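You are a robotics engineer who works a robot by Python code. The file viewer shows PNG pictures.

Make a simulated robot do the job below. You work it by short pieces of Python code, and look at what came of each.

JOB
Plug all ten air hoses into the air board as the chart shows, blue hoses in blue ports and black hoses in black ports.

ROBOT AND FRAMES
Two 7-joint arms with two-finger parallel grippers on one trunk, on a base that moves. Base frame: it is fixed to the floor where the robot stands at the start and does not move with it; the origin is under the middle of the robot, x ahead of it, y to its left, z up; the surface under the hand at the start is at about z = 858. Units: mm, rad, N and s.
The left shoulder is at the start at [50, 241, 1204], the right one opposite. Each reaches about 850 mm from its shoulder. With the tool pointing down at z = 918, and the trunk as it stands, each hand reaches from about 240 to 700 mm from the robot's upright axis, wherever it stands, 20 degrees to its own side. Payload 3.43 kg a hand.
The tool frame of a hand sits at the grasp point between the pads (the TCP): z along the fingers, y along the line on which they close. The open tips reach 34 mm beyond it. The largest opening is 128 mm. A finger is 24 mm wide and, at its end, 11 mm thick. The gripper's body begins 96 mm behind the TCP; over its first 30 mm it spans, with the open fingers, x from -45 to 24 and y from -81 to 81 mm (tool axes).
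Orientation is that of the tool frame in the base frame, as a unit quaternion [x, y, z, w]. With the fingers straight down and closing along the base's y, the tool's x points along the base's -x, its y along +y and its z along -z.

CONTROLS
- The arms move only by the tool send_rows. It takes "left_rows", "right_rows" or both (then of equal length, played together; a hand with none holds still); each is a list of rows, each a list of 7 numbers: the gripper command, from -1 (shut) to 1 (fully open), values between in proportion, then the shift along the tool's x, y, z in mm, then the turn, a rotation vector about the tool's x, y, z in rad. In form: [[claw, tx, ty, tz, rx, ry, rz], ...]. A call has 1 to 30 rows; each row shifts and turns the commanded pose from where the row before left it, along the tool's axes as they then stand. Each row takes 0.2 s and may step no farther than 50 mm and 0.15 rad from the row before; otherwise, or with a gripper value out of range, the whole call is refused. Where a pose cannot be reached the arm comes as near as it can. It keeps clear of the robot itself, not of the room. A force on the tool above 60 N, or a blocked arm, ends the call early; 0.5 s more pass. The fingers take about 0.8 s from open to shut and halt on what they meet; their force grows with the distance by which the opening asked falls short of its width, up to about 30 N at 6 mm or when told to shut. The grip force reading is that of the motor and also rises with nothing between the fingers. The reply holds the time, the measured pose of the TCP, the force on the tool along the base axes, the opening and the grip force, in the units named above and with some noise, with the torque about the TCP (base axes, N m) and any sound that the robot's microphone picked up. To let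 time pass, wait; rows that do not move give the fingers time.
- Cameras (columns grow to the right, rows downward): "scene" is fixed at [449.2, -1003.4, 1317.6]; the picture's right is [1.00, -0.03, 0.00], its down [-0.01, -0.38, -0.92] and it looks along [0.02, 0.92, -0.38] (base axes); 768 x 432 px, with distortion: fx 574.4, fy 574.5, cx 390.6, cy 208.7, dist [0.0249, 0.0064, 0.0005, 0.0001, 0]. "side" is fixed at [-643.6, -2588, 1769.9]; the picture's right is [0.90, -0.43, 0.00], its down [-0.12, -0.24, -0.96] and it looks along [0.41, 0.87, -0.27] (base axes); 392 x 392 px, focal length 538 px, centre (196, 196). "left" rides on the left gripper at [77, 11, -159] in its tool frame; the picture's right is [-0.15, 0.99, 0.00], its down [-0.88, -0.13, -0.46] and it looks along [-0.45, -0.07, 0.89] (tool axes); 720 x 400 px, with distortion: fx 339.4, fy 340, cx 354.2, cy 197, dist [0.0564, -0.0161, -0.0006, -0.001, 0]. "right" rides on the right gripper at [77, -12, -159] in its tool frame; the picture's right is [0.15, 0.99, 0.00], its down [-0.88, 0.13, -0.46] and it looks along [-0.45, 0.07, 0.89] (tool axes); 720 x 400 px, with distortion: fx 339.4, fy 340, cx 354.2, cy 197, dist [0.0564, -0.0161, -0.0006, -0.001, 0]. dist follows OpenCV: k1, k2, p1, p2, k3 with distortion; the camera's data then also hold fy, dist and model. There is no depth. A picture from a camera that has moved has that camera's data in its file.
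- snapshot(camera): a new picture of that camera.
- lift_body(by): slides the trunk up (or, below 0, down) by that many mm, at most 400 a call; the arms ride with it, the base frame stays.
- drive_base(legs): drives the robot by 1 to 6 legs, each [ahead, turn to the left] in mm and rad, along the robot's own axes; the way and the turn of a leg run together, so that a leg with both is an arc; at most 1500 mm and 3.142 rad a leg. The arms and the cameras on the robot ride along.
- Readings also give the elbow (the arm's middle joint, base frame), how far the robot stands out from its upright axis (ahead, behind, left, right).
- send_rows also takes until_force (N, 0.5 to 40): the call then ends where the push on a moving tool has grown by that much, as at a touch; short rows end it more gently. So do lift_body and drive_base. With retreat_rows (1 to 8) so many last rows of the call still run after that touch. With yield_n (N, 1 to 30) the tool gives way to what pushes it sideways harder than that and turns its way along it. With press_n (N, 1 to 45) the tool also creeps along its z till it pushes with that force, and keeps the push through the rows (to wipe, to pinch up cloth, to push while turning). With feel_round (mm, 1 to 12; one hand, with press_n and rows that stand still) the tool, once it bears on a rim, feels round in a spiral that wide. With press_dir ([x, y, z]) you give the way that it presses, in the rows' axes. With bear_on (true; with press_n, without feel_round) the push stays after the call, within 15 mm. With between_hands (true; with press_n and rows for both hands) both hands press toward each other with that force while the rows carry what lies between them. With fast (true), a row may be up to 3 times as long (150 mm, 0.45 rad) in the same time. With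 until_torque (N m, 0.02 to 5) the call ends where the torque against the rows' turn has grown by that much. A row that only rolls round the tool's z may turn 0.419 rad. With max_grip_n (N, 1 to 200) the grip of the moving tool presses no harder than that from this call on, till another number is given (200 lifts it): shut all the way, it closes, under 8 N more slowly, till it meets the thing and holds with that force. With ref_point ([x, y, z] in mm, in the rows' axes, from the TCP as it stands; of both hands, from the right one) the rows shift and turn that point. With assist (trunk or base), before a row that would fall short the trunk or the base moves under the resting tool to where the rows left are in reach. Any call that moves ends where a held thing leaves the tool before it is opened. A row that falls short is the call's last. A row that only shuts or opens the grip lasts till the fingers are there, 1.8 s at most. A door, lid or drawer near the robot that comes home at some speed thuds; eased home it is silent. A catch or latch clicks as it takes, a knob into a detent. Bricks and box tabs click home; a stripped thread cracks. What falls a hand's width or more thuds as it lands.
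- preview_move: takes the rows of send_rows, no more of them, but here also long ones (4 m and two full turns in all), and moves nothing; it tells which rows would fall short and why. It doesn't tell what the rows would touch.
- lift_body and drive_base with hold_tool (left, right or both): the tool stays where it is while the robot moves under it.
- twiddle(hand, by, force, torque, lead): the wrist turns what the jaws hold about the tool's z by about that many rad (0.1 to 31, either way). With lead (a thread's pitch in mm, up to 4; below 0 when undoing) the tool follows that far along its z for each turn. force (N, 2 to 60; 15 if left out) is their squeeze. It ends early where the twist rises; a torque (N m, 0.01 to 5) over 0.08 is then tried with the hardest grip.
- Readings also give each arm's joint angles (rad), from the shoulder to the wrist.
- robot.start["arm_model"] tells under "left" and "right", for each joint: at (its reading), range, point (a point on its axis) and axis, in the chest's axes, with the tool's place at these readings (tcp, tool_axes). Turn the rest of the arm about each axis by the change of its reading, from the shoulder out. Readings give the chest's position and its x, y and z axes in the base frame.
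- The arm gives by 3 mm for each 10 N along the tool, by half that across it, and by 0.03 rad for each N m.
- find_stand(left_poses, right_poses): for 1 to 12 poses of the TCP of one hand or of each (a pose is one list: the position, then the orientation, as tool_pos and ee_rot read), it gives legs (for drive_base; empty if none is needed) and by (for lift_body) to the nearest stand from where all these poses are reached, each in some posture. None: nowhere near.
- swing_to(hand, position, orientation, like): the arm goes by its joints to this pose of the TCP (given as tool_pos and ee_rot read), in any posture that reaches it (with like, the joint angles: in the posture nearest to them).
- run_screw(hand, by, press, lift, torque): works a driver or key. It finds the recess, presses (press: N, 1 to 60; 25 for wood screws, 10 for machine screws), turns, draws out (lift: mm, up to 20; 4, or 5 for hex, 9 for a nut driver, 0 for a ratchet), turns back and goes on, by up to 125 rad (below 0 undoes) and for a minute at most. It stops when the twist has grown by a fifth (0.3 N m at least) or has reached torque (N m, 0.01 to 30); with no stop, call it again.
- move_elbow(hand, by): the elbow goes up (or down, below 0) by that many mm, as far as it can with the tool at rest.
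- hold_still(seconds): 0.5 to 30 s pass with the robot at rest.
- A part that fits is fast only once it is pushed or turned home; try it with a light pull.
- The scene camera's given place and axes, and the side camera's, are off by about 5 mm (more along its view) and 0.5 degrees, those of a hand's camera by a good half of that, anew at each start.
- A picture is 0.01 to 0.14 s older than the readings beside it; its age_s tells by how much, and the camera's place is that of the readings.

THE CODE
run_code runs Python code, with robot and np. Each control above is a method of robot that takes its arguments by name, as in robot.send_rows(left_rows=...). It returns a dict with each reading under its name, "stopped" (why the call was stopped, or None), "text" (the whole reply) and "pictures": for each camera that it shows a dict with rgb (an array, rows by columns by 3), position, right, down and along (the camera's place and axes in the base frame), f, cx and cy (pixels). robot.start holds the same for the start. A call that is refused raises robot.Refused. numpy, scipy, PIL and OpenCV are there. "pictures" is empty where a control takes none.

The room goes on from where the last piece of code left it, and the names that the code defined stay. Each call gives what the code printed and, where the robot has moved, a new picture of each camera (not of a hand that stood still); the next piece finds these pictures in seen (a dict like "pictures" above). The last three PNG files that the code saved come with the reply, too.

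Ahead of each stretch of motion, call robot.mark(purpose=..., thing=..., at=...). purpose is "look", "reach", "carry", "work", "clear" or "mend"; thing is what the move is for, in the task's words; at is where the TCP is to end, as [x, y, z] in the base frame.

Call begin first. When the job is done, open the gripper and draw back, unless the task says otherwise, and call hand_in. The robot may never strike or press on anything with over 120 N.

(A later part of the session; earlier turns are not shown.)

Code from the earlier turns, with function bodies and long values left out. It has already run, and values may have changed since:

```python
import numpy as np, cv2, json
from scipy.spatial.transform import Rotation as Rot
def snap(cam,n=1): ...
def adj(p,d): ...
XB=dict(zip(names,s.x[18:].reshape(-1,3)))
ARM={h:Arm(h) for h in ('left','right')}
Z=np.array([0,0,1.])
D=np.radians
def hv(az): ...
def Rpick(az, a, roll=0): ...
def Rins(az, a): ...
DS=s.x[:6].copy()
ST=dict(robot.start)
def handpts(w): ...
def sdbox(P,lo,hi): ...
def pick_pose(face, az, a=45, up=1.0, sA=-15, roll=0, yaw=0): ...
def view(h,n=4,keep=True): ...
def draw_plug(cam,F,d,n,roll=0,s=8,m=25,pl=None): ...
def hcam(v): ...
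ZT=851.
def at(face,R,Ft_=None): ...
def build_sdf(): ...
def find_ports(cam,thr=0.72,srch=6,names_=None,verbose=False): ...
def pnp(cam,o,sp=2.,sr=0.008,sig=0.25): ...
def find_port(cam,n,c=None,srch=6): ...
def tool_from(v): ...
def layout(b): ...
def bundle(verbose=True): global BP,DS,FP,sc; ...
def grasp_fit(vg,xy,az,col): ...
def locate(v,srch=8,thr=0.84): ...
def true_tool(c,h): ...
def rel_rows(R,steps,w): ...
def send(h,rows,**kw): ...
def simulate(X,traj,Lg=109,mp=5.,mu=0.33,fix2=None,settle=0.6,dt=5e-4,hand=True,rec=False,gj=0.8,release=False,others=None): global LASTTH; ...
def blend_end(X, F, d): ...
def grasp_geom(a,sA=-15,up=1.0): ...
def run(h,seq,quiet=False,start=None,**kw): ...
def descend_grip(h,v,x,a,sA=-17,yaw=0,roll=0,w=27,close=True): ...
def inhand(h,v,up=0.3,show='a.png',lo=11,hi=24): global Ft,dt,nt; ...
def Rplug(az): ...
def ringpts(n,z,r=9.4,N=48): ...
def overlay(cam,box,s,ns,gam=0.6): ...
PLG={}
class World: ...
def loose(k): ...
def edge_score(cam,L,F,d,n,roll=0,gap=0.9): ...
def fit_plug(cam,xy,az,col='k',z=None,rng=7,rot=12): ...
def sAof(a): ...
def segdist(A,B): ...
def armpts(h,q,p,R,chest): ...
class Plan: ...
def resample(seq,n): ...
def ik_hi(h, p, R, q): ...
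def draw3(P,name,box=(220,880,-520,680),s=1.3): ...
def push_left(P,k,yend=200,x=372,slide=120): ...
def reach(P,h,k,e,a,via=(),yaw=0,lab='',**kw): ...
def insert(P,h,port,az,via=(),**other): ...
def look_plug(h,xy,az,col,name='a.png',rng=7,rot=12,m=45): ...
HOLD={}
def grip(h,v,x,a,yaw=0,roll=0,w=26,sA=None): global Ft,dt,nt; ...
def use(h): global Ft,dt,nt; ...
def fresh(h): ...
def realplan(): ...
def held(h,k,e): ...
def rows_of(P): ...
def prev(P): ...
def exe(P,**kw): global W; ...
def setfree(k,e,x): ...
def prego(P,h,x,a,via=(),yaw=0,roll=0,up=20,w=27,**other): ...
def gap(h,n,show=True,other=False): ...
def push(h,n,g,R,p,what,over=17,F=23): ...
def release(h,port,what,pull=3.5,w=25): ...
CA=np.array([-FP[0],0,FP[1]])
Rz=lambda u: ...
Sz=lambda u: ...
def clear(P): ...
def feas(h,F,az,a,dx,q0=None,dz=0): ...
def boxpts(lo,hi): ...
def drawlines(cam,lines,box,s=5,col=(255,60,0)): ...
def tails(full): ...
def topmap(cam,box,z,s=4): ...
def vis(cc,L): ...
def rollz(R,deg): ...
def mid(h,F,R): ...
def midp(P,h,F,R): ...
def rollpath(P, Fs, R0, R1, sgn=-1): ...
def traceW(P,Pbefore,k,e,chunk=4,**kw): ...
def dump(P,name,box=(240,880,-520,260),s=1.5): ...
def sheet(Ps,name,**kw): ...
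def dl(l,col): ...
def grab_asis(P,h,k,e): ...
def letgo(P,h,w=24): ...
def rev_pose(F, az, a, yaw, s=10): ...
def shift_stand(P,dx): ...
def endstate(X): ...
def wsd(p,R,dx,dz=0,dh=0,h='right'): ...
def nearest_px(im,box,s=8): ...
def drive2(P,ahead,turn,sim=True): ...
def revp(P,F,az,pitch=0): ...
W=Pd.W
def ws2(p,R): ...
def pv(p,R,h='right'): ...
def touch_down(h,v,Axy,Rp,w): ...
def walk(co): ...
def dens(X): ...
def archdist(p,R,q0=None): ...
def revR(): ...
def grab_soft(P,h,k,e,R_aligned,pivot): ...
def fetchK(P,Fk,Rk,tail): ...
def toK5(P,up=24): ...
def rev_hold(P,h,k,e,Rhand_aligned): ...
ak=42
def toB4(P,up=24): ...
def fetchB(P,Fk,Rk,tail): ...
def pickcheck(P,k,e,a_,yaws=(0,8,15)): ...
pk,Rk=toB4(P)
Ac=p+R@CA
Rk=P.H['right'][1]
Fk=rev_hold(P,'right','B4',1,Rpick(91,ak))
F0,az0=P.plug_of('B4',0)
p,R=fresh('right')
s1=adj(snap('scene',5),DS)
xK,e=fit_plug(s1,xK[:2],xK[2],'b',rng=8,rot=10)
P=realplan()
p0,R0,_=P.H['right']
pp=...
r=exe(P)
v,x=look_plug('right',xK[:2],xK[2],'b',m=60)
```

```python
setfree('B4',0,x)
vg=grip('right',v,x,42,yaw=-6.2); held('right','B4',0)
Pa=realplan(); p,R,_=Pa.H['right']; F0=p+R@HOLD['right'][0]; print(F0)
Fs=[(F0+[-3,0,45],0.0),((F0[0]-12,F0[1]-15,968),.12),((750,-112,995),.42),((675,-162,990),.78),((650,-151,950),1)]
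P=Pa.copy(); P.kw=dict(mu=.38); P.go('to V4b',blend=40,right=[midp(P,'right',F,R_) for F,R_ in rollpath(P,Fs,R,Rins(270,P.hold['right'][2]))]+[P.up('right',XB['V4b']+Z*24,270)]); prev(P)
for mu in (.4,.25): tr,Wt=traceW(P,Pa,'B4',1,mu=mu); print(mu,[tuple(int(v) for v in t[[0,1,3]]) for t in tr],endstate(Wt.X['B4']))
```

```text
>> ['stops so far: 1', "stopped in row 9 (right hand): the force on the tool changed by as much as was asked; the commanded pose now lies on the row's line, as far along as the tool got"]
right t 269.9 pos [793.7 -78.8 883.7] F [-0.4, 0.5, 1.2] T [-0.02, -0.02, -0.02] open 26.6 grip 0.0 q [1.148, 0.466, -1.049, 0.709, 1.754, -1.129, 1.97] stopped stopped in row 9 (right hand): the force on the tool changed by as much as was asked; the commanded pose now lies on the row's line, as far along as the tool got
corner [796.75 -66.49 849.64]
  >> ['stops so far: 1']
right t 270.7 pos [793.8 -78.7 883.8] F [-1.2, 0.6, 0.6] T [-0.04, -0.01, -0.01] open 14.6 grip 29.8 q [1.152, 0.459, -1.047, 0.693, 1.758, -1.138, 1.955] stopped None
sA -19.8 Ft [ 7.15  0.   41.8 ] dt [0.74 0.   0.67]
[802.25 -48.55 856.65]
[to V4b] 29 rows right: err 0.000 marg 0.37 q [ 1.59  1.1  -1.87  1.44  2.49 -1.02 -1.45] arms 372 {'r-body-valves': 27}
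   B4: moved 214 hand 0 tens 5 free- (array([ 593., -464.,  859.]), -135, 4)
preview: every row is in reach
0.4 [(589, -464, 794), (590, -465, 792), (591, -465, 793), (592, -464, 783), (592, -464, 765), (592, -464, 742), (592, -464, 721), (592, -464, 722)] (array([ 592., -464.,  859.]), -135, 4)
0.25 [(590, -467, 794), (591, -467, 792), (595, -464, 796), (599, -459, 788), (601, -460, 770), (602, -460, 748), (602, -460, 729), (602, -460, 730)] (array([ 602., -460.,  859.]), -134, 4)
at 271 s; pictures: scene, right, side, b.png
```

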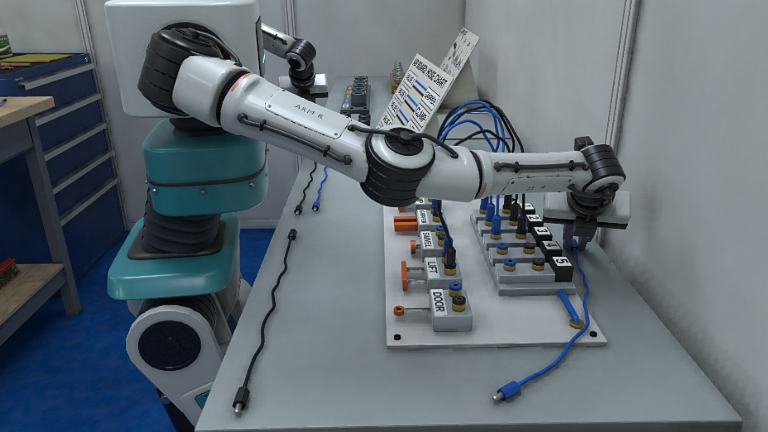

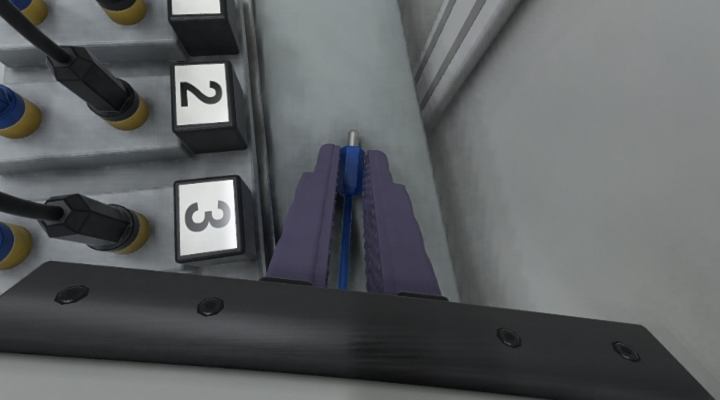

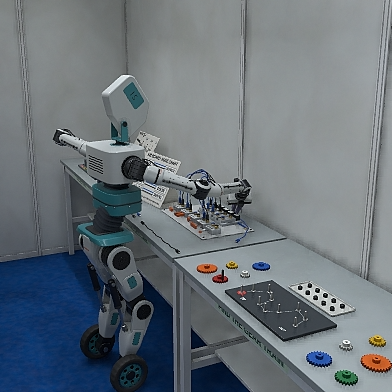

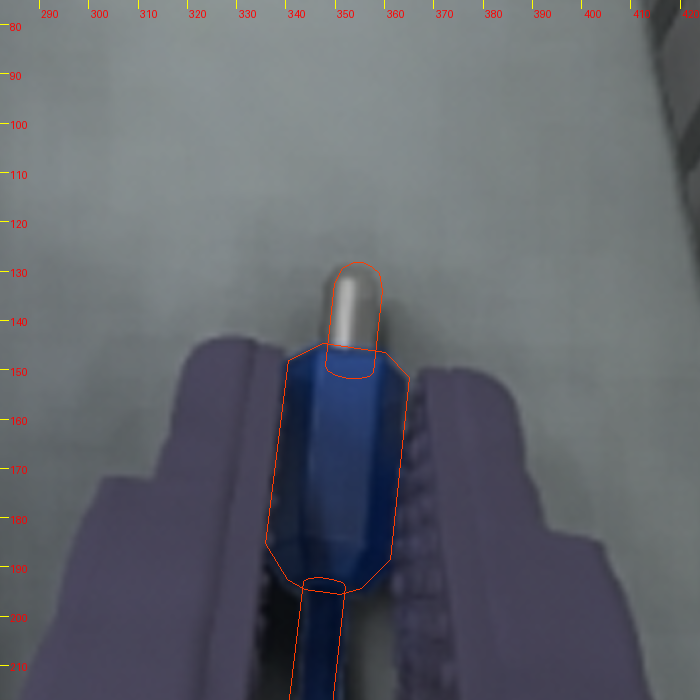

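```python
robot.mark(purpose='carry',thing='fourth blue hose to valve 4 blue port',at=P.H['right'][0].tolist())
r=exe(P); v,c,p,R,g=gap('right','V4b'); print(ST['right_elbow'])
```

```text
preview: every row is in reach
  >> ['stops so far: 1']
right t 277.2 pos [ 646.7 -170.5  960. ] F [0.3, -0.5, -0.7] T [0.0, 0.01, 0.0] open 14.6 grip 30.4 q [0.801, 0.969, -0.684, 1.45, 1.904, -1.363, -1.18] stopped None
   off target [-1.09  2.12  0.45] [ 0.12 -0.32  0.12]
chest [99.4, 2.8, 1200.1]
face-port [-0.26  0.86 23.83] axis [ 0. -0. -1.] ports ['SWb', 'SWk', 'V4b', 'V4k', 'V5b', 'V5k'] (array([-0.64,  0.88,  0.75]), np.float64(0.23))
[367.4, -451.1, 1083.5]
at 278 s; pictures: scene, right, side, a.png
```

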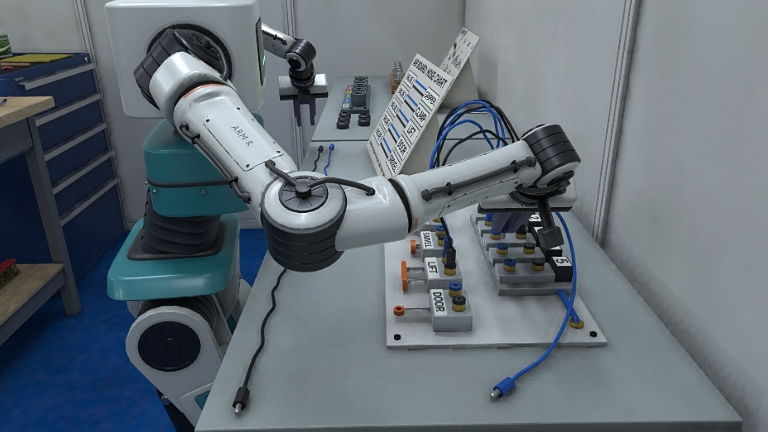

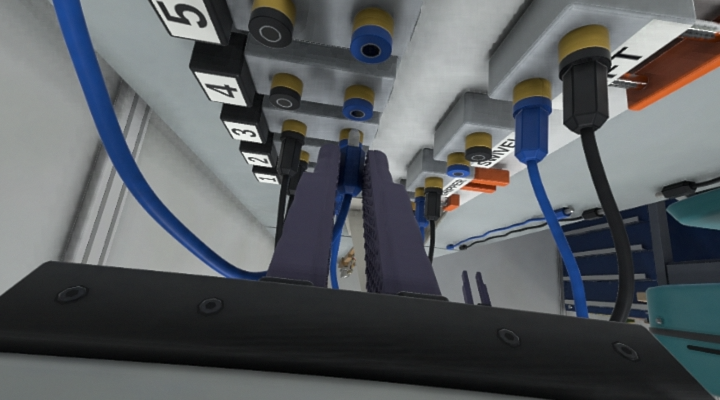

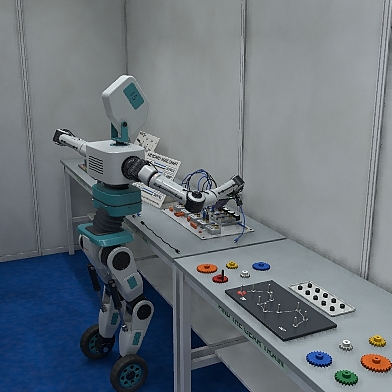

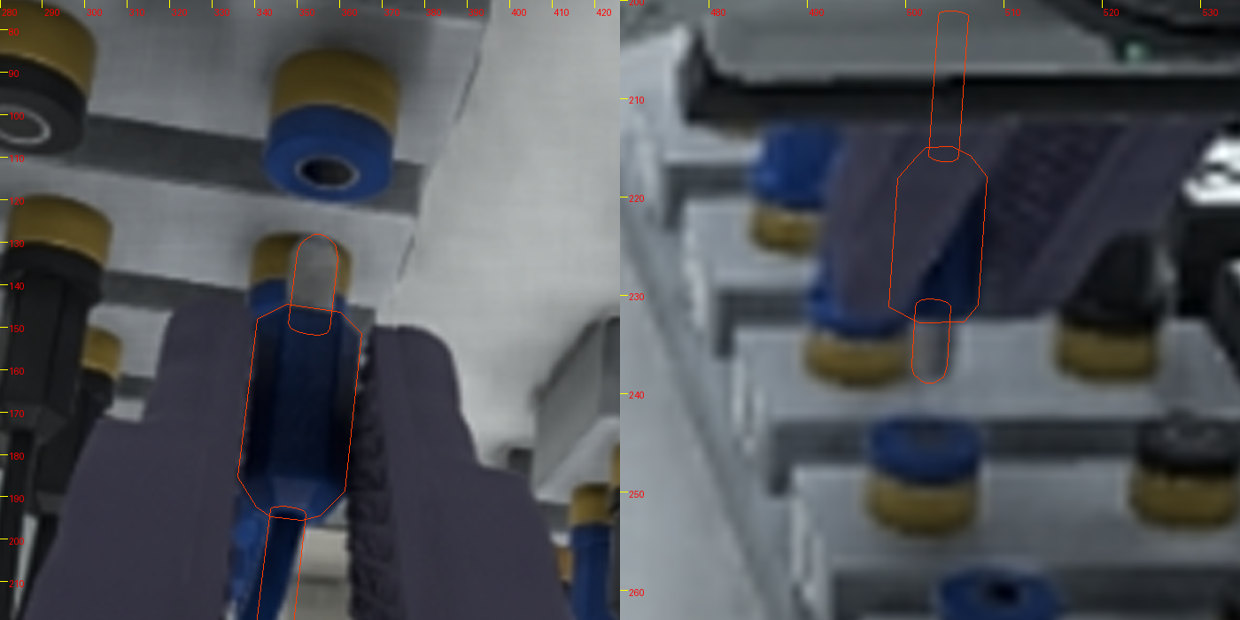

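```python
ok=push('right','V4b',g,R,p,'fourth blue hose into valve 4 blue port')
v,c,p,R,g=gap('right','V4b')
if ok: release('right','V4b','fourth blue hose at valve 4',pull=4,w=24)
s1=adj(snap('scene',5),DS)
x,e=fit_plug(s1,[584,-458],220,'b',rng=12,rot=18); print(x,e); draw_plug(s1,np.r_[x[:2],ZT+6.5],hv(x[2]),Z,m=25).save('b.png')
```

```text
>> ['heard: snap', 'stops so far: 1', "stopped in row 12 (right hand): the force on the tool changed by as much as was asked; the commanded pose now lies on the row's line, as far along as the tool got"]
right t 280.7 pos [ 647.9 -173.3  934.6] F [-1.3, 1.7, 3.3] T [0.12, 0.1, 0.03] open 14.5 grip 29.9 q [0.756, 0.949, -0.691, 1.401, 1.916, -1.333, -1.257] stopped stopped in row 12 (right hand): the force on the tool changed by as much as was asked; the commanded pose now lies on the row's line, as far along as the tool got
face-port [-0.08  0.14 -0.66] axis [ 0.    0.02 -1.  ] ports ['GRb', 'SWk', 'V4k', 'V5k'] (array([-0.88,  1.55, -0.15]), np.float64(0.64))
  >> ['stops so far: 1']
right t 281.2 pos [ 648.5 -172.4  935.6] F [2.1, 2.5, -7.3] T [-0.08, -0.03, -0.05] open 14.5 grip 29.8 q [0.763, 0.958, -0.698, 1.428, 1.894, -1.328, -1.218] stopped None
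   pull -7.3 rose 1.2
  >> ['stops so far: 1']
right t 282.9 pos [ 648.  -171.8  936.5] F [0.2, 0.0, 0.5] T [-0.05, -0.02, 0.02] open 24.5 grip 0.1 q [0.764, 0.956, -0.7, 1.429, 1.888, -1.326, -1.216] stopped None
[ 582.97 -455.11  222.61] 0.6710677954677509
at 283 s; pictures: scene, right, side, a.png, b.png
```

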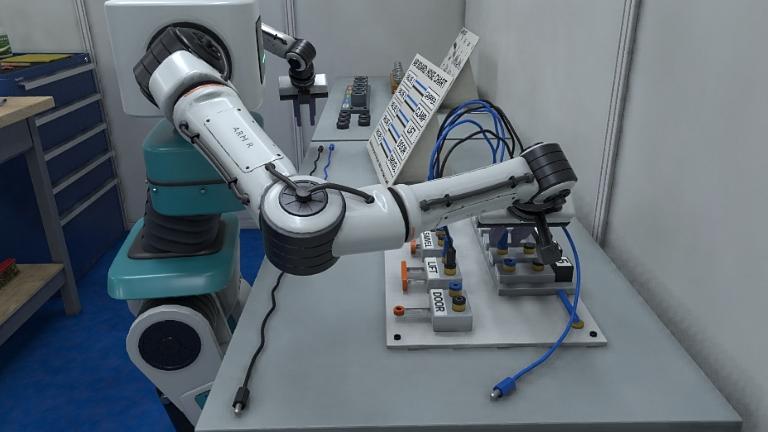

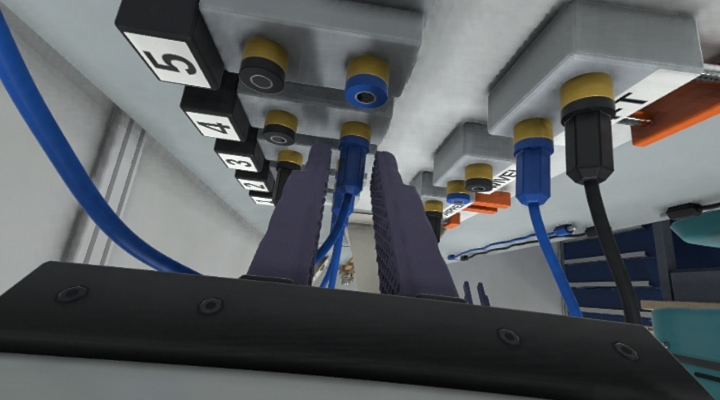

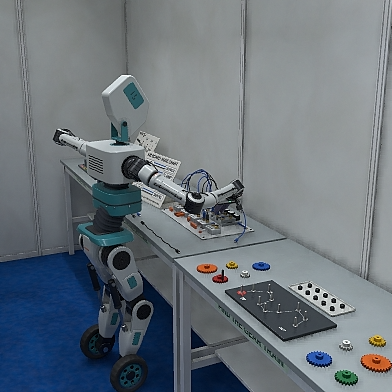

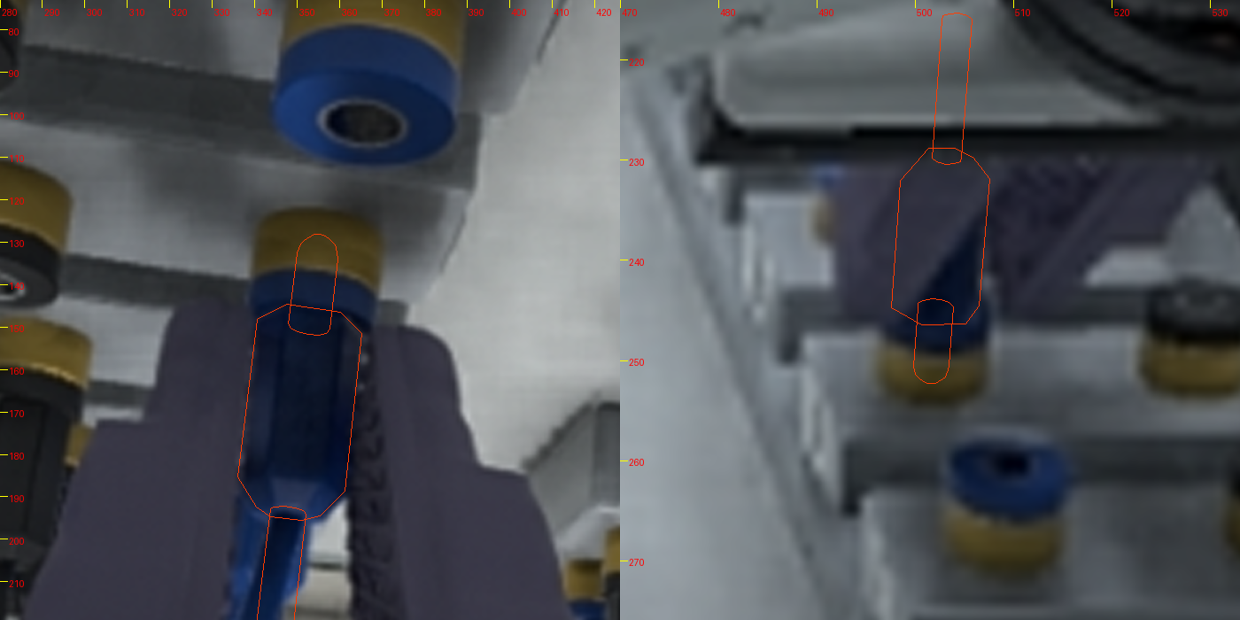

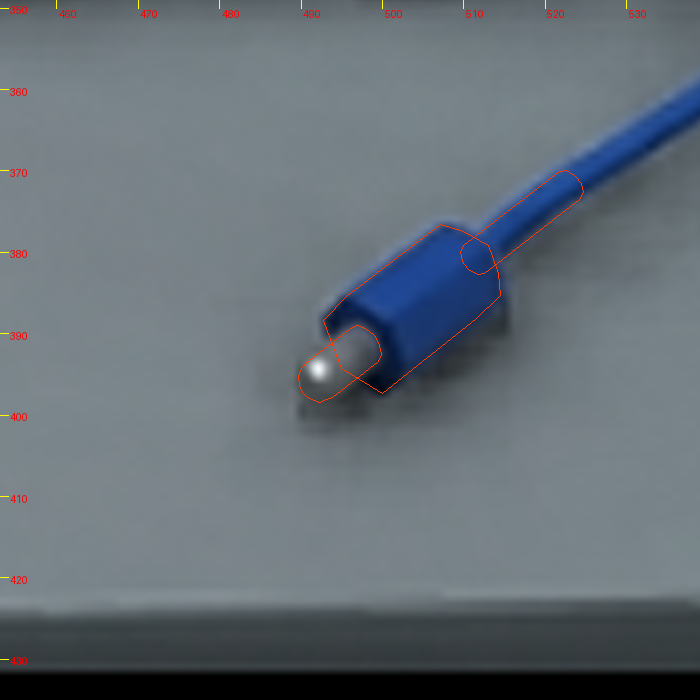

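```python
setfree('B4',1,x)
P=realplan(); pb,Rb,_=P.back('right',50,42)
pp=prego(P,'right',x,38,yaw=9,via=[(pb+[-6,0,0],Rb,26),((625,-325,1050),Rpick(258,0),26)],up=24); print(ws2(pp,P.H['right'][1]))
robot.mark(purpose='reach',thing='fourth blue hose, free plug',at=pp.tolist())
r=exe(P); v,x=look_plug('right',x[:2],x[2],'b',rng=8,rot=12); print(ST['right_elbow'])
```

```text
[pre] 17 rows right: err 0.000 marg 0.19 q [ 1.57  0.88 -1.95  1.18  1.43 -1.82 -0.46] arms 372 {}
   B4: moved 15 hand 6 tens 0 free- (array([ 579., -466.,  859.]), -139, 4)
535.1746240647877
preview: every row is in reach
  >> ['stops so far: 1']
right t 286.7 pos [ 605.  -433.7  910.7] F [0.7, -0.7, -0.2] T [0.01, -0.01, -0.01] open 29.4 grip 0.0 q [1.354, 0.913, -1.557, 1.185, 1.211, -1.96, -0.501] stopped None
   off target [ 0.2  -1.03  2.35] [ 0.72 -0.02  0.24]
chest [97.7, 1.0, 1200.3]
plug [ 583.08 -453.81  222.26] score 0.75
[423.4, -427.7, 1158.4]
at 287 s; pictures: scene, right, side, a.png
```

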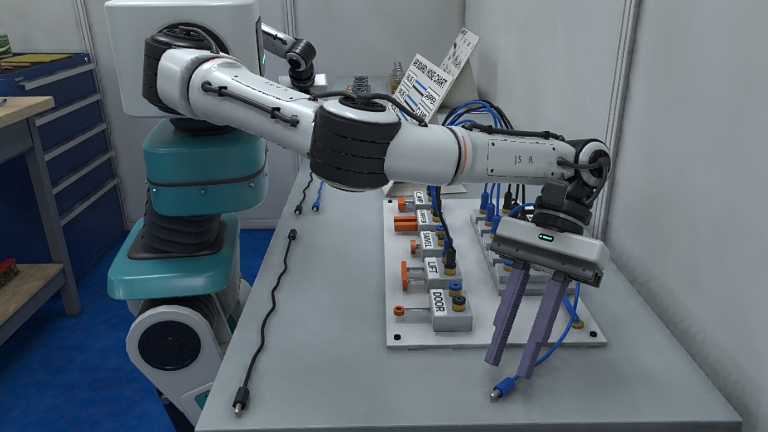

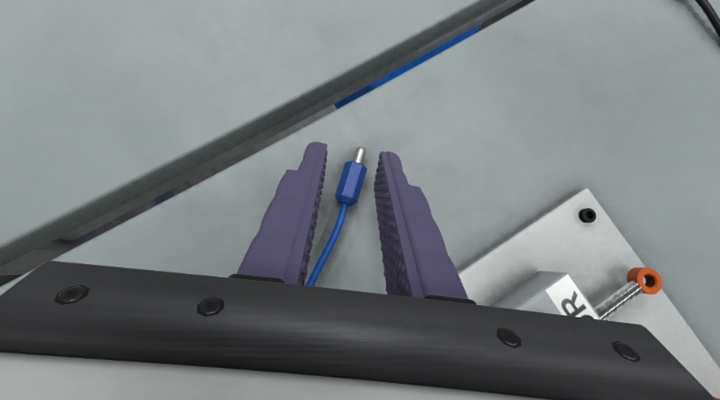

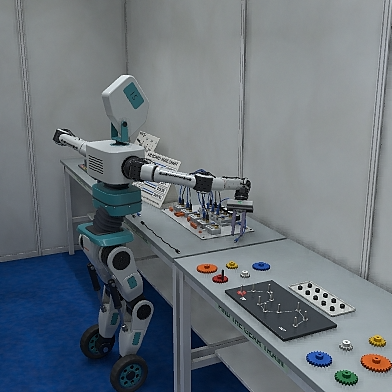

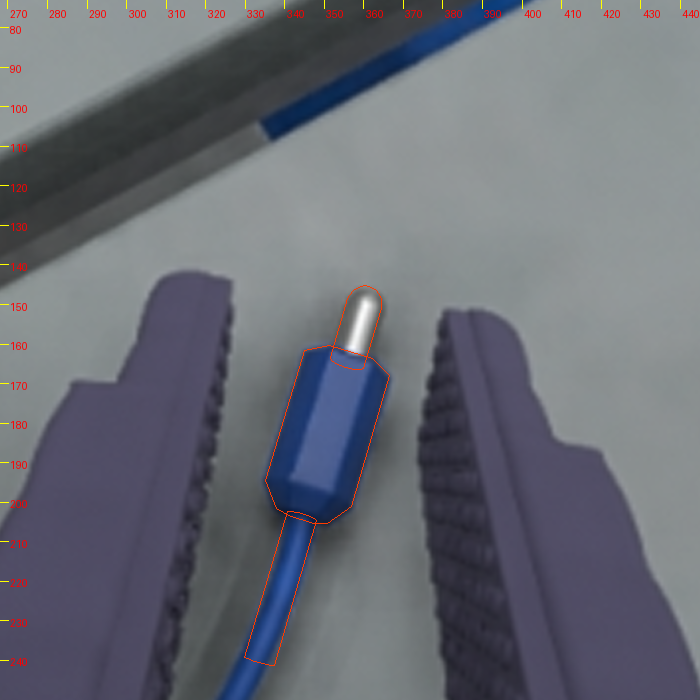

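```python
setfree('B4',1,x)
vg=grip('right',v,x,38,yaw=8.5,sA=sAof(38)+0.6,w=27); held('right','B4',1)
outs=[]
for azi in (238,255):
    P=realplan(); F1,az1=P.plug_of('B4',1)
    P.go('to DOb',blend=40,right=[P.tilt('right',F1+Z*40+[3,5,0],231,5),P.tilt('right',(578,-400,960),(231+azi)/2,48),P.up('right',(563,-325,975),azi),P.up('right',(554,-283,945),azi),P.up('right',XB['DOb']+Z*24,azi)])
    Pk=P.copy(); Pk.go('in',right=[Pk.up('right',XB['DOb'],azi)],rep=False,settle=.4); Pk.seat('right','DOb'); Pk.go('b',right=[Pk.back('right',55,15)],settle=1.5); outs+=[Pk]; globals()[f'P_{azi}']=P
sheet(outs,'a.png')
```

```text
>> ['stops so far: 1', "stopped in row 9 (right hand): the force on the tool changed by as much as was asked; the commanded pose now lies on the row's line, as far along as the tool got"]
right t 288.9 pos [ 605.6 -431.1  883.5] F [-0.2, -0.3, -0.1] T [0.0, 0.0, 0.04] open 26.3 grip 0.0 q [1.312, 0.878, -1.583, 1.134, 1.213, -1.902, -0.482] stopped stopped in row 9 (right hand): the force on the tool changed by as much as was asked; the commanded pose now lies on the row's line, as far along as the tool got
corner [ 597.66 -439.45  850.33]
  >> ['stops so far: 1']
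right t 289.4 pos [ 605.5 -431.1  883.7] F [0.2, 0.4, -0.1] T [0.0, 0.02, 0.01] open 14.5 grip 30.0 q [1.312, 0.878, -1.583, 1.136, 1.211, -1.904, -0.482] stopped None
sA -21.2 Ft [ 8.82  0.   41.32] dt [0.79 0.   0.61]
[to DOb] 17 rows right: err 0.000 marg 0.13 q [ 1.92  1.91 -2.16  2.03  2.14 -0.78 -1.09] arms 372 {}
   B4: moved 290 hand 0 tens 0 twist -111
   K5: moved 26 hand 0 tens 0 twist -105
[b] 5 rows right: err 0.000 marg 0.41 q [ 1.74  2.   -1.93  2.01  2.25 -0.9  -1.18] arms 372 {}
   B4: moved 18 hand 0 tens 0 twist -115
[to DOb] 17 rows right: err 0.000 marg 0.13 q [ 1.77  1.7  -2.07  1.78  2.44 -0.99 -1.48] arms 372 {}
   B4: moved 293 hand 0 tens 0 twist -126
   K5: moved 32 hand 0 tens 0 twist -105
[b] 5 rows right: err 0.000 marg 0.36 q [ 1.69  1.77 -1.9   1.72  2.45 -1.15 -1.51] arms 372 {}
   B4: moved 20 hand 0 tens 0 twist -130
at 289 s; pictures: scene, right, side, b.png, a.png
```

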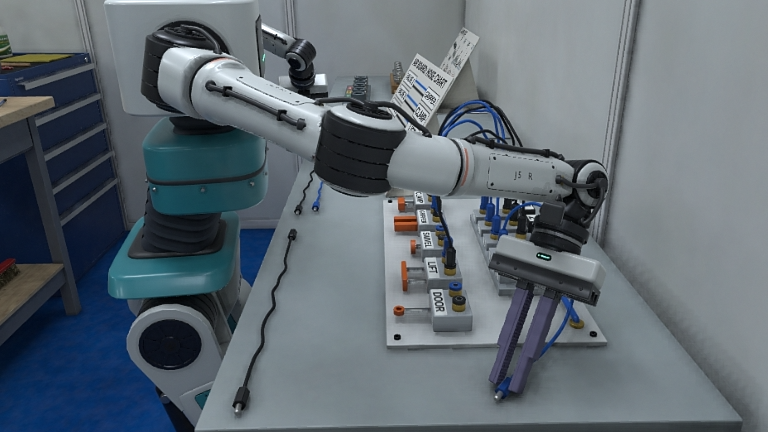

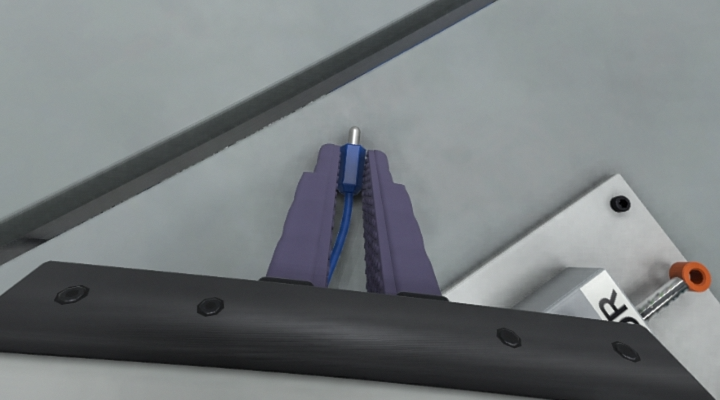

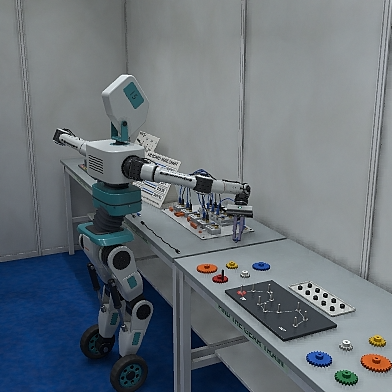

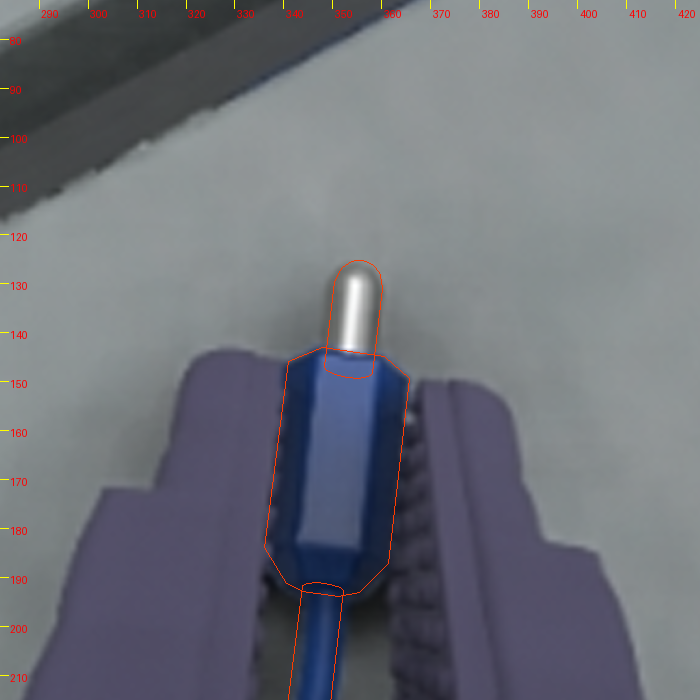

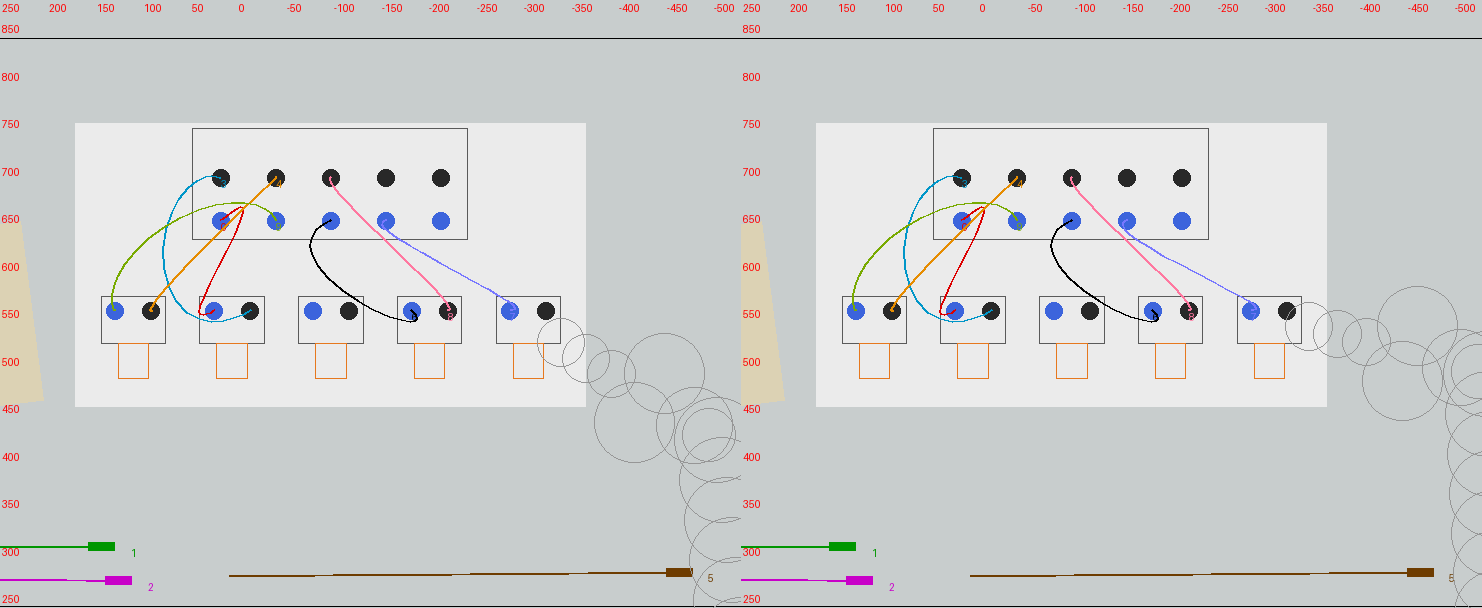

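```python
azi=243; P=realplan(); F1,az1=P.plug_of('B4',1)
P.go('to DOb',blend=40,right=[P.tilt('right',F1+Z*40+[3,5,0],231,5),P.tilt('right',(578,-400,960),(231+azi)/2,48),P.up('right',(563,-325,975),azi),P.up('right',(554,-283,945),azi),P.up('right',XB['DOb']+Z*24,azi)])
robot.mark(purpose='carry',thing='fourth blue hose to the door blue port',at=P.H['right'][0].tolist())
r=exe(P); v,c,p,R,g=gap('right','DOb'); print(ST['right_elbow'])
```

```text
[to DOb] 17 rows right: err 0.000 marg 0.13 q [ 1.89  1.85 -2.14  1.96  2.25 -0.83 -1.22] arms 372 {}
   B4: moved 291 hand 0 tens 0 twist -116
   K5: moved 27 hand 0 tens 0 twist -105
preview: every row is in reach
  >> ['stops so far: 1']
right t 295.5 pos [ 542.  -300.7  956.8] F [-0.5, 0.5, -0.6] T [0.05, -0.06, 0.0] open 14.4 grip 30.0 q [1.216, 1.798, -1.593, 1.962, 2.468, -0.719, -1.367] stopped None
   off target [ 1.6   0.65 -1.81] [-0.44  0.22 -0.07]
chest [98.8, 1.9, 1195.7]
face-port [ 0.39 -0.59 21.75] axis [-0.   -0.01 -1.  ] ports [] None
[187.6, -538.4, 1215.9]
at 296 s; pictures: scene, right, side, a.png
```

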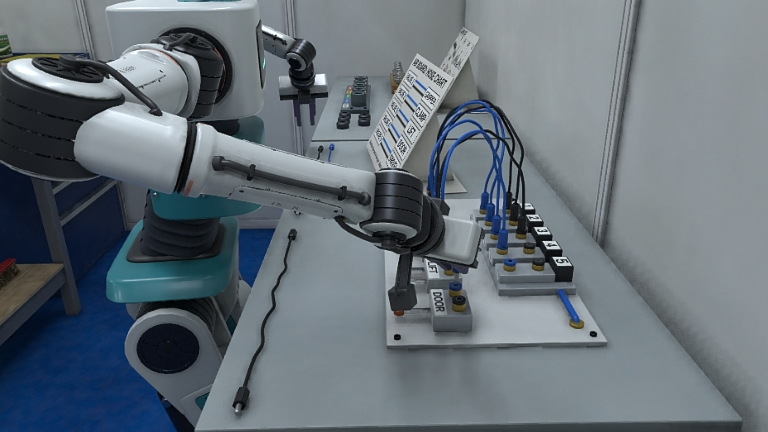

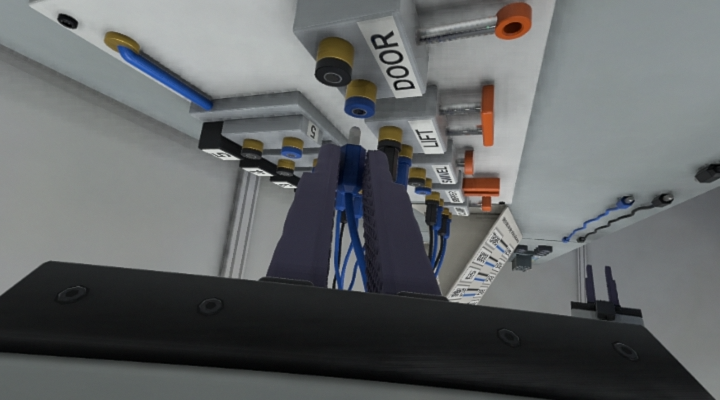

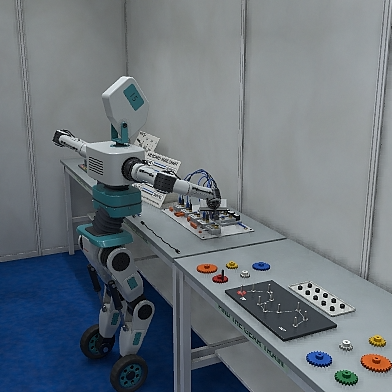

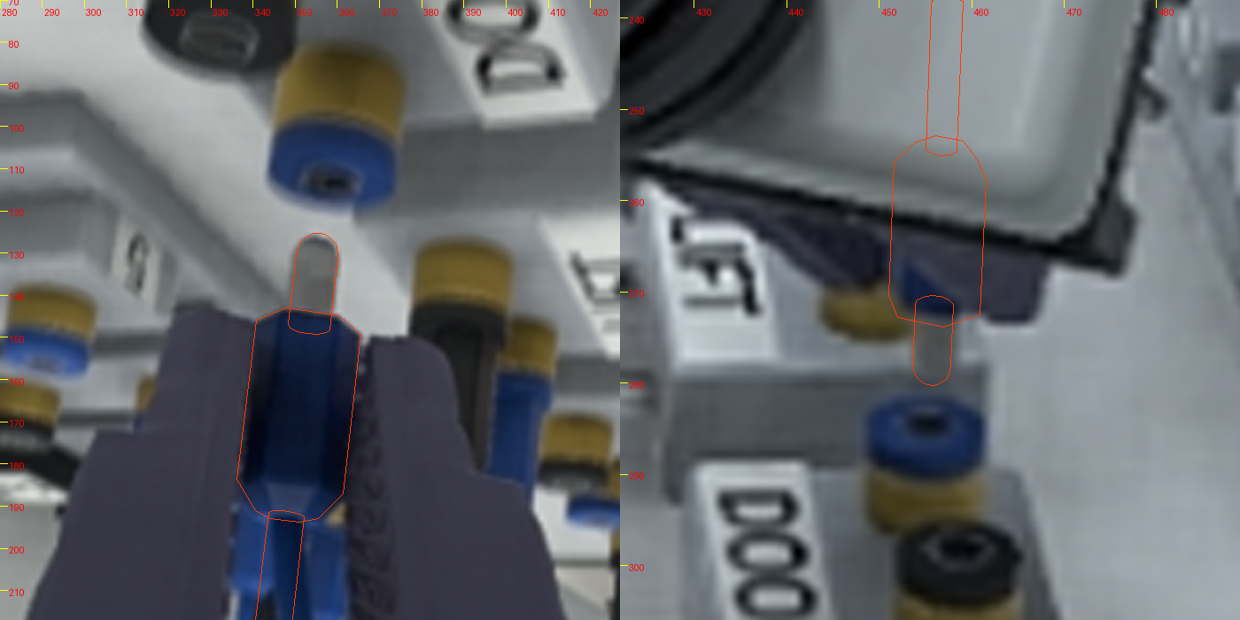

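```python
v,c,p,R,g=gap('right','DOb')
```

```text
face-port [ 0.88 -0.08 23.19] axis [-0.   -0.01 -1.  ] ports ['DOb', 'DOk', 'V5k'] (array([-0.1 ,  1.18,  0.26]), np.float64(0.05))
at 296 s; pictures: a.png
```

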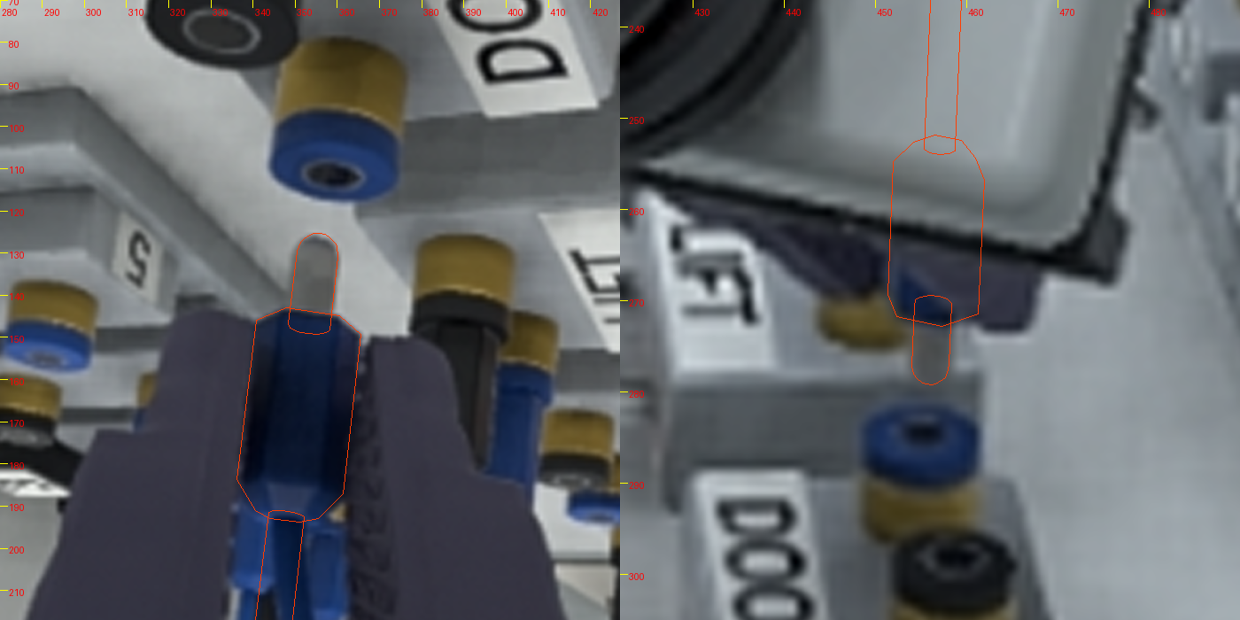

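```python
ok=push('right','DOb',g,R,p,'fourth blue hose into the door blue port')
v,c,p,R,g=gap('right','DOb')
if ok: release('right','DOb','fourth blue hose at the door',pull=4,w=24)
```

```text
>> ['heard: snap', 'stops so far: 1', "stopped in row 12 (right hand): the force on the tool changed by as much as was asked; the commanded pose now lies on the row's line, as far along as the tool got"]
right t 298.6 pos [ 539.8 -300.9  933.4] F [-1.8, 1.8, 2.4] T [0.11, -0.01, 0.12] open 14.4 grip 30.1 q [1.208, 1.768, -1.665, 1.929, 2.546, -0.677, -1.491] stopped stopped in row 12 (right hand): the force on the tool changed by as much as was asked; the commanded pose now lies on the row's line, as far along as the tool got
face-port [-0.7   0.44 -1.02] axis [ 0.    0.01 -1.  ] ports ['V2b'] None
  >> ['stops so far: 1']
right t 299.2 pos [ 539.4 -300.   934.7] F [1.0, 2.3, -6.1] T [-0.06, 0.03, 0.03] open 14.4 grip 30.2 q [1.19, 1.765, -1.663, 1.943, 2.517, -0.646, -1.468] stopped None
   pull -6.1 rose 0.9
  >> ['stops so far: 1']
right t 300.6 pos [ 540.3 -300.   936.2] F [0.2, -0.1, -0.3] T [0.01, 0.01, 0.02] open 24.4 grip 0.0 q [1.19, 1.765, -1.662, 1.943, 2.517, -0.648, -1.466] stopped None
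at 301 s; pictures: scene, right, side, a.png
```

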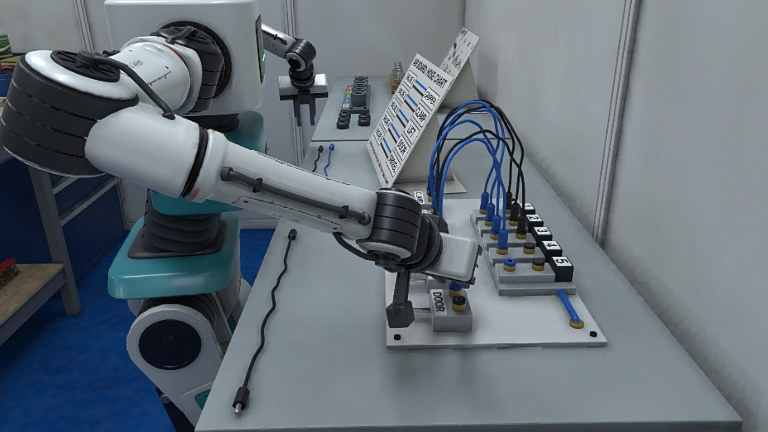

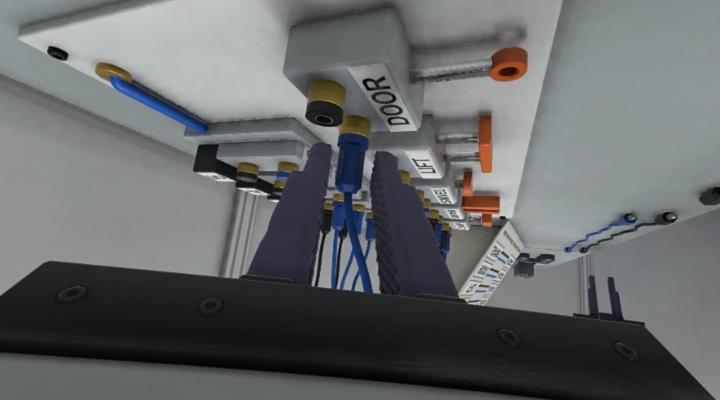

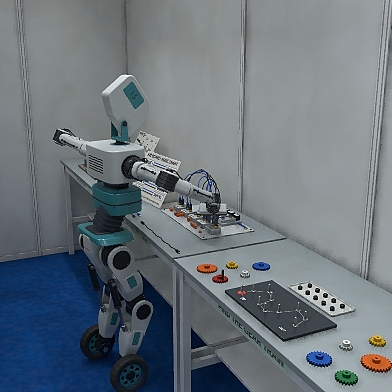

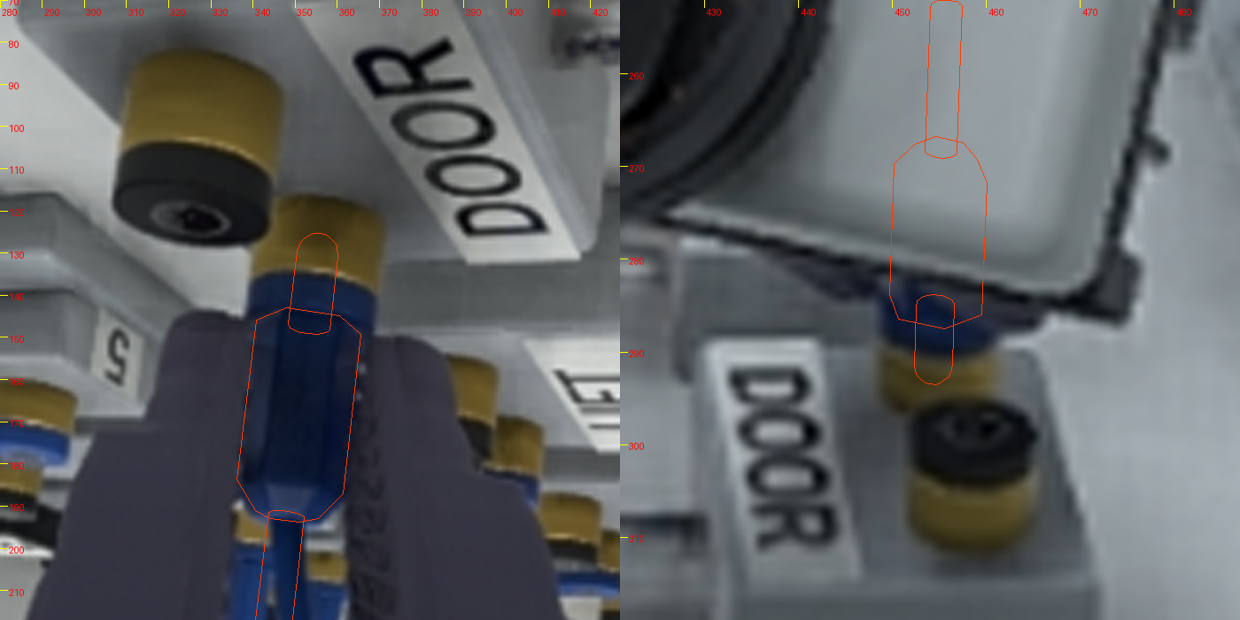

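```python
Pr=realplan(); Pr.go('b',right=[Pr.back('right',55,15)],settle=1.0,rep=False); AR={k:Pr.W.X[k] for k in ('B1','B2','K1','K2','B5','K5','B4')}
def chest_at(x,hd=0,y=1.): return np.array([x,y,1203.]),Rot.from_rotvec([0,0,D(hd)]).as_matrix()
def solve(h,p,R,chest,q0):
    c,Rc=chest; q=np.array(q0,float)
    for _ in range(4): q,e=ARM[h].ik(Rc.T@(p-c),Rc.T@R,q,(0,0,0),pull=.05,it=40,marg=.03)
    Ps=ARM[h].fk(q,(0,0,0))[2]@Rc.T+c; Hh=handpts(26)@R.T+p; tr=sdbox((Hh[80:]-c)@Rc,(-150,-135,-270),(140,135,120)).min(); da=99
    for k,X in AR.items():
        Y=dens(X); ab=Ps[5]-Ps[3]; t=np.clip((Y-Ps[3])@ab/(ab@ab),0,1); df=(np.linalg.norm(Y-Ps[3]-t[:,None]*ab,axis=1)-(46-8*t)).min()
        Q=(Y-p)@R; da=min(da,df,sdbox(Q,(-30,-62,-160),(24,62,-96)).min(),(np.hypot(Q[:,0],Q[:,1])-42)[(Q[:,2]<-160)&(Q[:,2]>-270)].min(initial=99))
    return f'{"OK " if e<2e-3 else "xx "}m{ARM[h].margin(q):.2f} tr{min(tr,99):.0f} ar{da:.0f}'
def ins(port,az,a=42): Fa,_=grasp_geom(a,sAof(a),0.3); R=Rins(az,a); return at(XB[port]+Z*12,R,Fa),R
def pk_(F,az,a,yaw=0): return pick_pose(F,az,a,up=10,sA=sAof(a),yaw=yaw)
qR_pick=[1.7,.9,-2.2,2.2,1.3,-1.8,0]; qR_ins=[1.6,.8,-1.9,1.2,2.5,-1,-1.4]; qR_rev=[1.5,.8,-1.9,1.8,2.3,-1.2,1.2]; qL_ins=[1.1,.5,-1.5,2.,.3,-1.5,1.4]; qL_pk=[1.3,1.9,-1.6,2.2,.8,-1.5,-1.]
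for sx in (0,20,35,50,72):
    ch=chest_at(sx); print('stand',sx)
    print('  K3-',[(a_,yw,solve('right',*pk_(PLG['K3-'],PLG['K3-'][2],a_,yw),ch,qR_pick)) for a_,yw in ((40,0),(40,-12),(34,-15))])
    print('  K3+',[(az,solve('right',*pk_((290,-10),az,40),ch,qR_rev)) for az in (100,130)])
    print('  V4k',[(az,solve('right',*ins('V4k',az),ch,qR_ins)) for az in (250,258,266)])
    print('  V5b',[(az,solve('right',*ins('V5b',az),ch,qR_ins)) for az in (258,266,274)])
    print('  V5k',[(az,solve('right',*ins('V5k',az),ch,qR_ins)) for az in (248,255,262)])
    print('  SWk',[(az,solve('left',*ins('SWk',az,40),ch,qL_ins)) for az in (150,165,180)])
```

```text
stand 0
  K3- [(40, 0, 'OK m0.12 tr99 ar99'), (40, -12, 'OK m0.12 tr99 ar99'), (34, -15, 'OK m0.18 tr99 ar99')]
  K3+ [(100, 'OK m0.28 tr99 ar99'), (130, 'OK m0.63 tr99 ar98')]
  V4k [(250, 'OK m0.63 tr99 ar17'), (258, 'xx m0.43 tr99 ar30'), (266, 'xx m0.43 tr99 ar48')]
  V5b [(258, 'OK m0.66 tr99 ar7'), (266, 'xx m0.03 tr99 ar20'), (274, 'xx m0.41 tr99 ar32')]
  V5k [(248, 'OK m0.56 tr99 ar30'), (255, 'xx m0.43 tr99 ar44'), (262, 'xx m0.43 tr99 ar56')]
  SWk [(150, 'OK m0.63 tr99 ar51'), (165, 'OK m0.48 tr99 ar77'), (180, 'OK m0.31 tr99 ar72')]
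stand 20
  K3- [(40, 0, 'OK m0.06 tr99 ar99'), (40, -12, 'OK m0.10 tr99 ar99'), (34, -15, 'OK m0.17 tr99 ar99')]
  K3+ [(100, 'OK m0.22 tr82 ar99'), (130, 'OK m0.55 tr99 ar98')]
  V4k [(250, 'OK m0.80 tr99 ar17'), (258, 'OK m0.51 tr99 ar30'), (266, 'xx m0.43 tr99 ar48')]
  V5b [(258, 'OK m0.73 tr99 ar7'), (266, 'OK m0.54 tr99 ar20'), (274, 'xx m0.03 tr99 ar32')]
  V5k [(248, 'OK m0.77 tr99 ar30'), (255, 'OK m0.48 tr99 ar44'), (262, 'xx m0.43 tr99 ar56')]
  SWk [(150, 'OK m0.64 tr99 ar51'), (165, 'OK m0.48 tr99 ar77'), (180, 'OK m0.31 tr99 ar72')]
stand 35
  K3- [(40, 0, 'xx m0.03 tr99 ar99'), (40, -12, 'OK m0.09 tr99 ar99'), (34, -15, 'OK m0.12 tr99 ar99')]
  K3+ [(100, 'OK m0.17 tr67 ar99'), (130, 'OK m0.49 tr99 ar98')]
  V4k [(250, 'OK m0.79 tr99 ar17'), (258, 'OK m0.70 tr99 ar30'), (266, 'OK m0.14 tr99 ar42')]
  V5b [(258, 'OK m0.72 tr99 ar7'), (266, 'OK m0.60 tr99 ar20'), (274, 'OK m0.30 tr99 ar32')]
  V5k [(248, 'OK m0.76 tr99 ar30'), (255, 'OK m0.67 tr99 ar44'), (262, 'OK m0.21 tr99 ar56')]
  SWk [(150, 'OK m0.64 tr99 ar51'), (165, 'OK m0.48 tr99 ar77'), (180, 'OK m0.28 tr99 ar72')]
stand 50
  K3- [(40, 0, 'xx m0.03 tr99 ar99'), (40, -12, 'OK m0.08 tr99 ar99'), (34, -15, 'OK m0.08 tr99 ar99')]
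  K3+ [(100, 'OK m0.12 tr52 ar99'), (130, 'OK m0.44 tr99 ar98')]
  V4k [(250, 'OK m0.79 tr99 ar17'), (258, 'OK m0.77 tr99 ar30'), (266, 'OK m0.54 tr99 ar48')]
  V5b [(258, 'OK m0.70 tr99 ar7'), (266, 'OK m0.64 tr99 ar20'), (274, 'OK m0.45 tr99 ar32')]
  V5k [(248, 'OK m0.75 tr99 ar30'), (255, 'OK m0.75 tr99 ar44'), (262, 'OK m0.54 tr99 ar56')]
  SWk [(150, 'OK m0.59 tr99 ar51'), (165, 'OK m0.44 tr99 ar77'), (180, 'OK m0.24 tr98 ar72')]
stand 72
  K3- [(40, 0, 'xx m0.03 tr99 ar99'), (40, -12, 'xx m0.03 tr99 ar99'), (34, -15, 'xx m0.03 tr99 ar99')]
  K3+ [(100, 'OK m0.06 tr30 ar99'), (130, 'OK m0.36 tr79 ar98')]
  V4k [(250, 'OK m0.78 tr99 ar17'), (258, 'OK m0.76 tr99 ar30'), (266, 'OK m0.69 tr99 ar48')]
  V5b [(258, 'OK m0.68 tr99 ar7'), (266, 'OK m0.69 tr99 ar20'), (274, 'OK m0.53 tr99 ar32')]
  V5k [(248, 'OK m0.74 tr99 ar30'), (255, 'OK m0.72 tr99 ar44'), (262, 'OK m0.67 tr99 ar56')]
  SWk [(150, 'OK m0.53 tr99 ar51'), (165, 'OK m0.38 tr85 ar77'), (180, 'OK m0.18 tr76 ar72')]
at 301 s; pictures: none, as the robot has not moved
```

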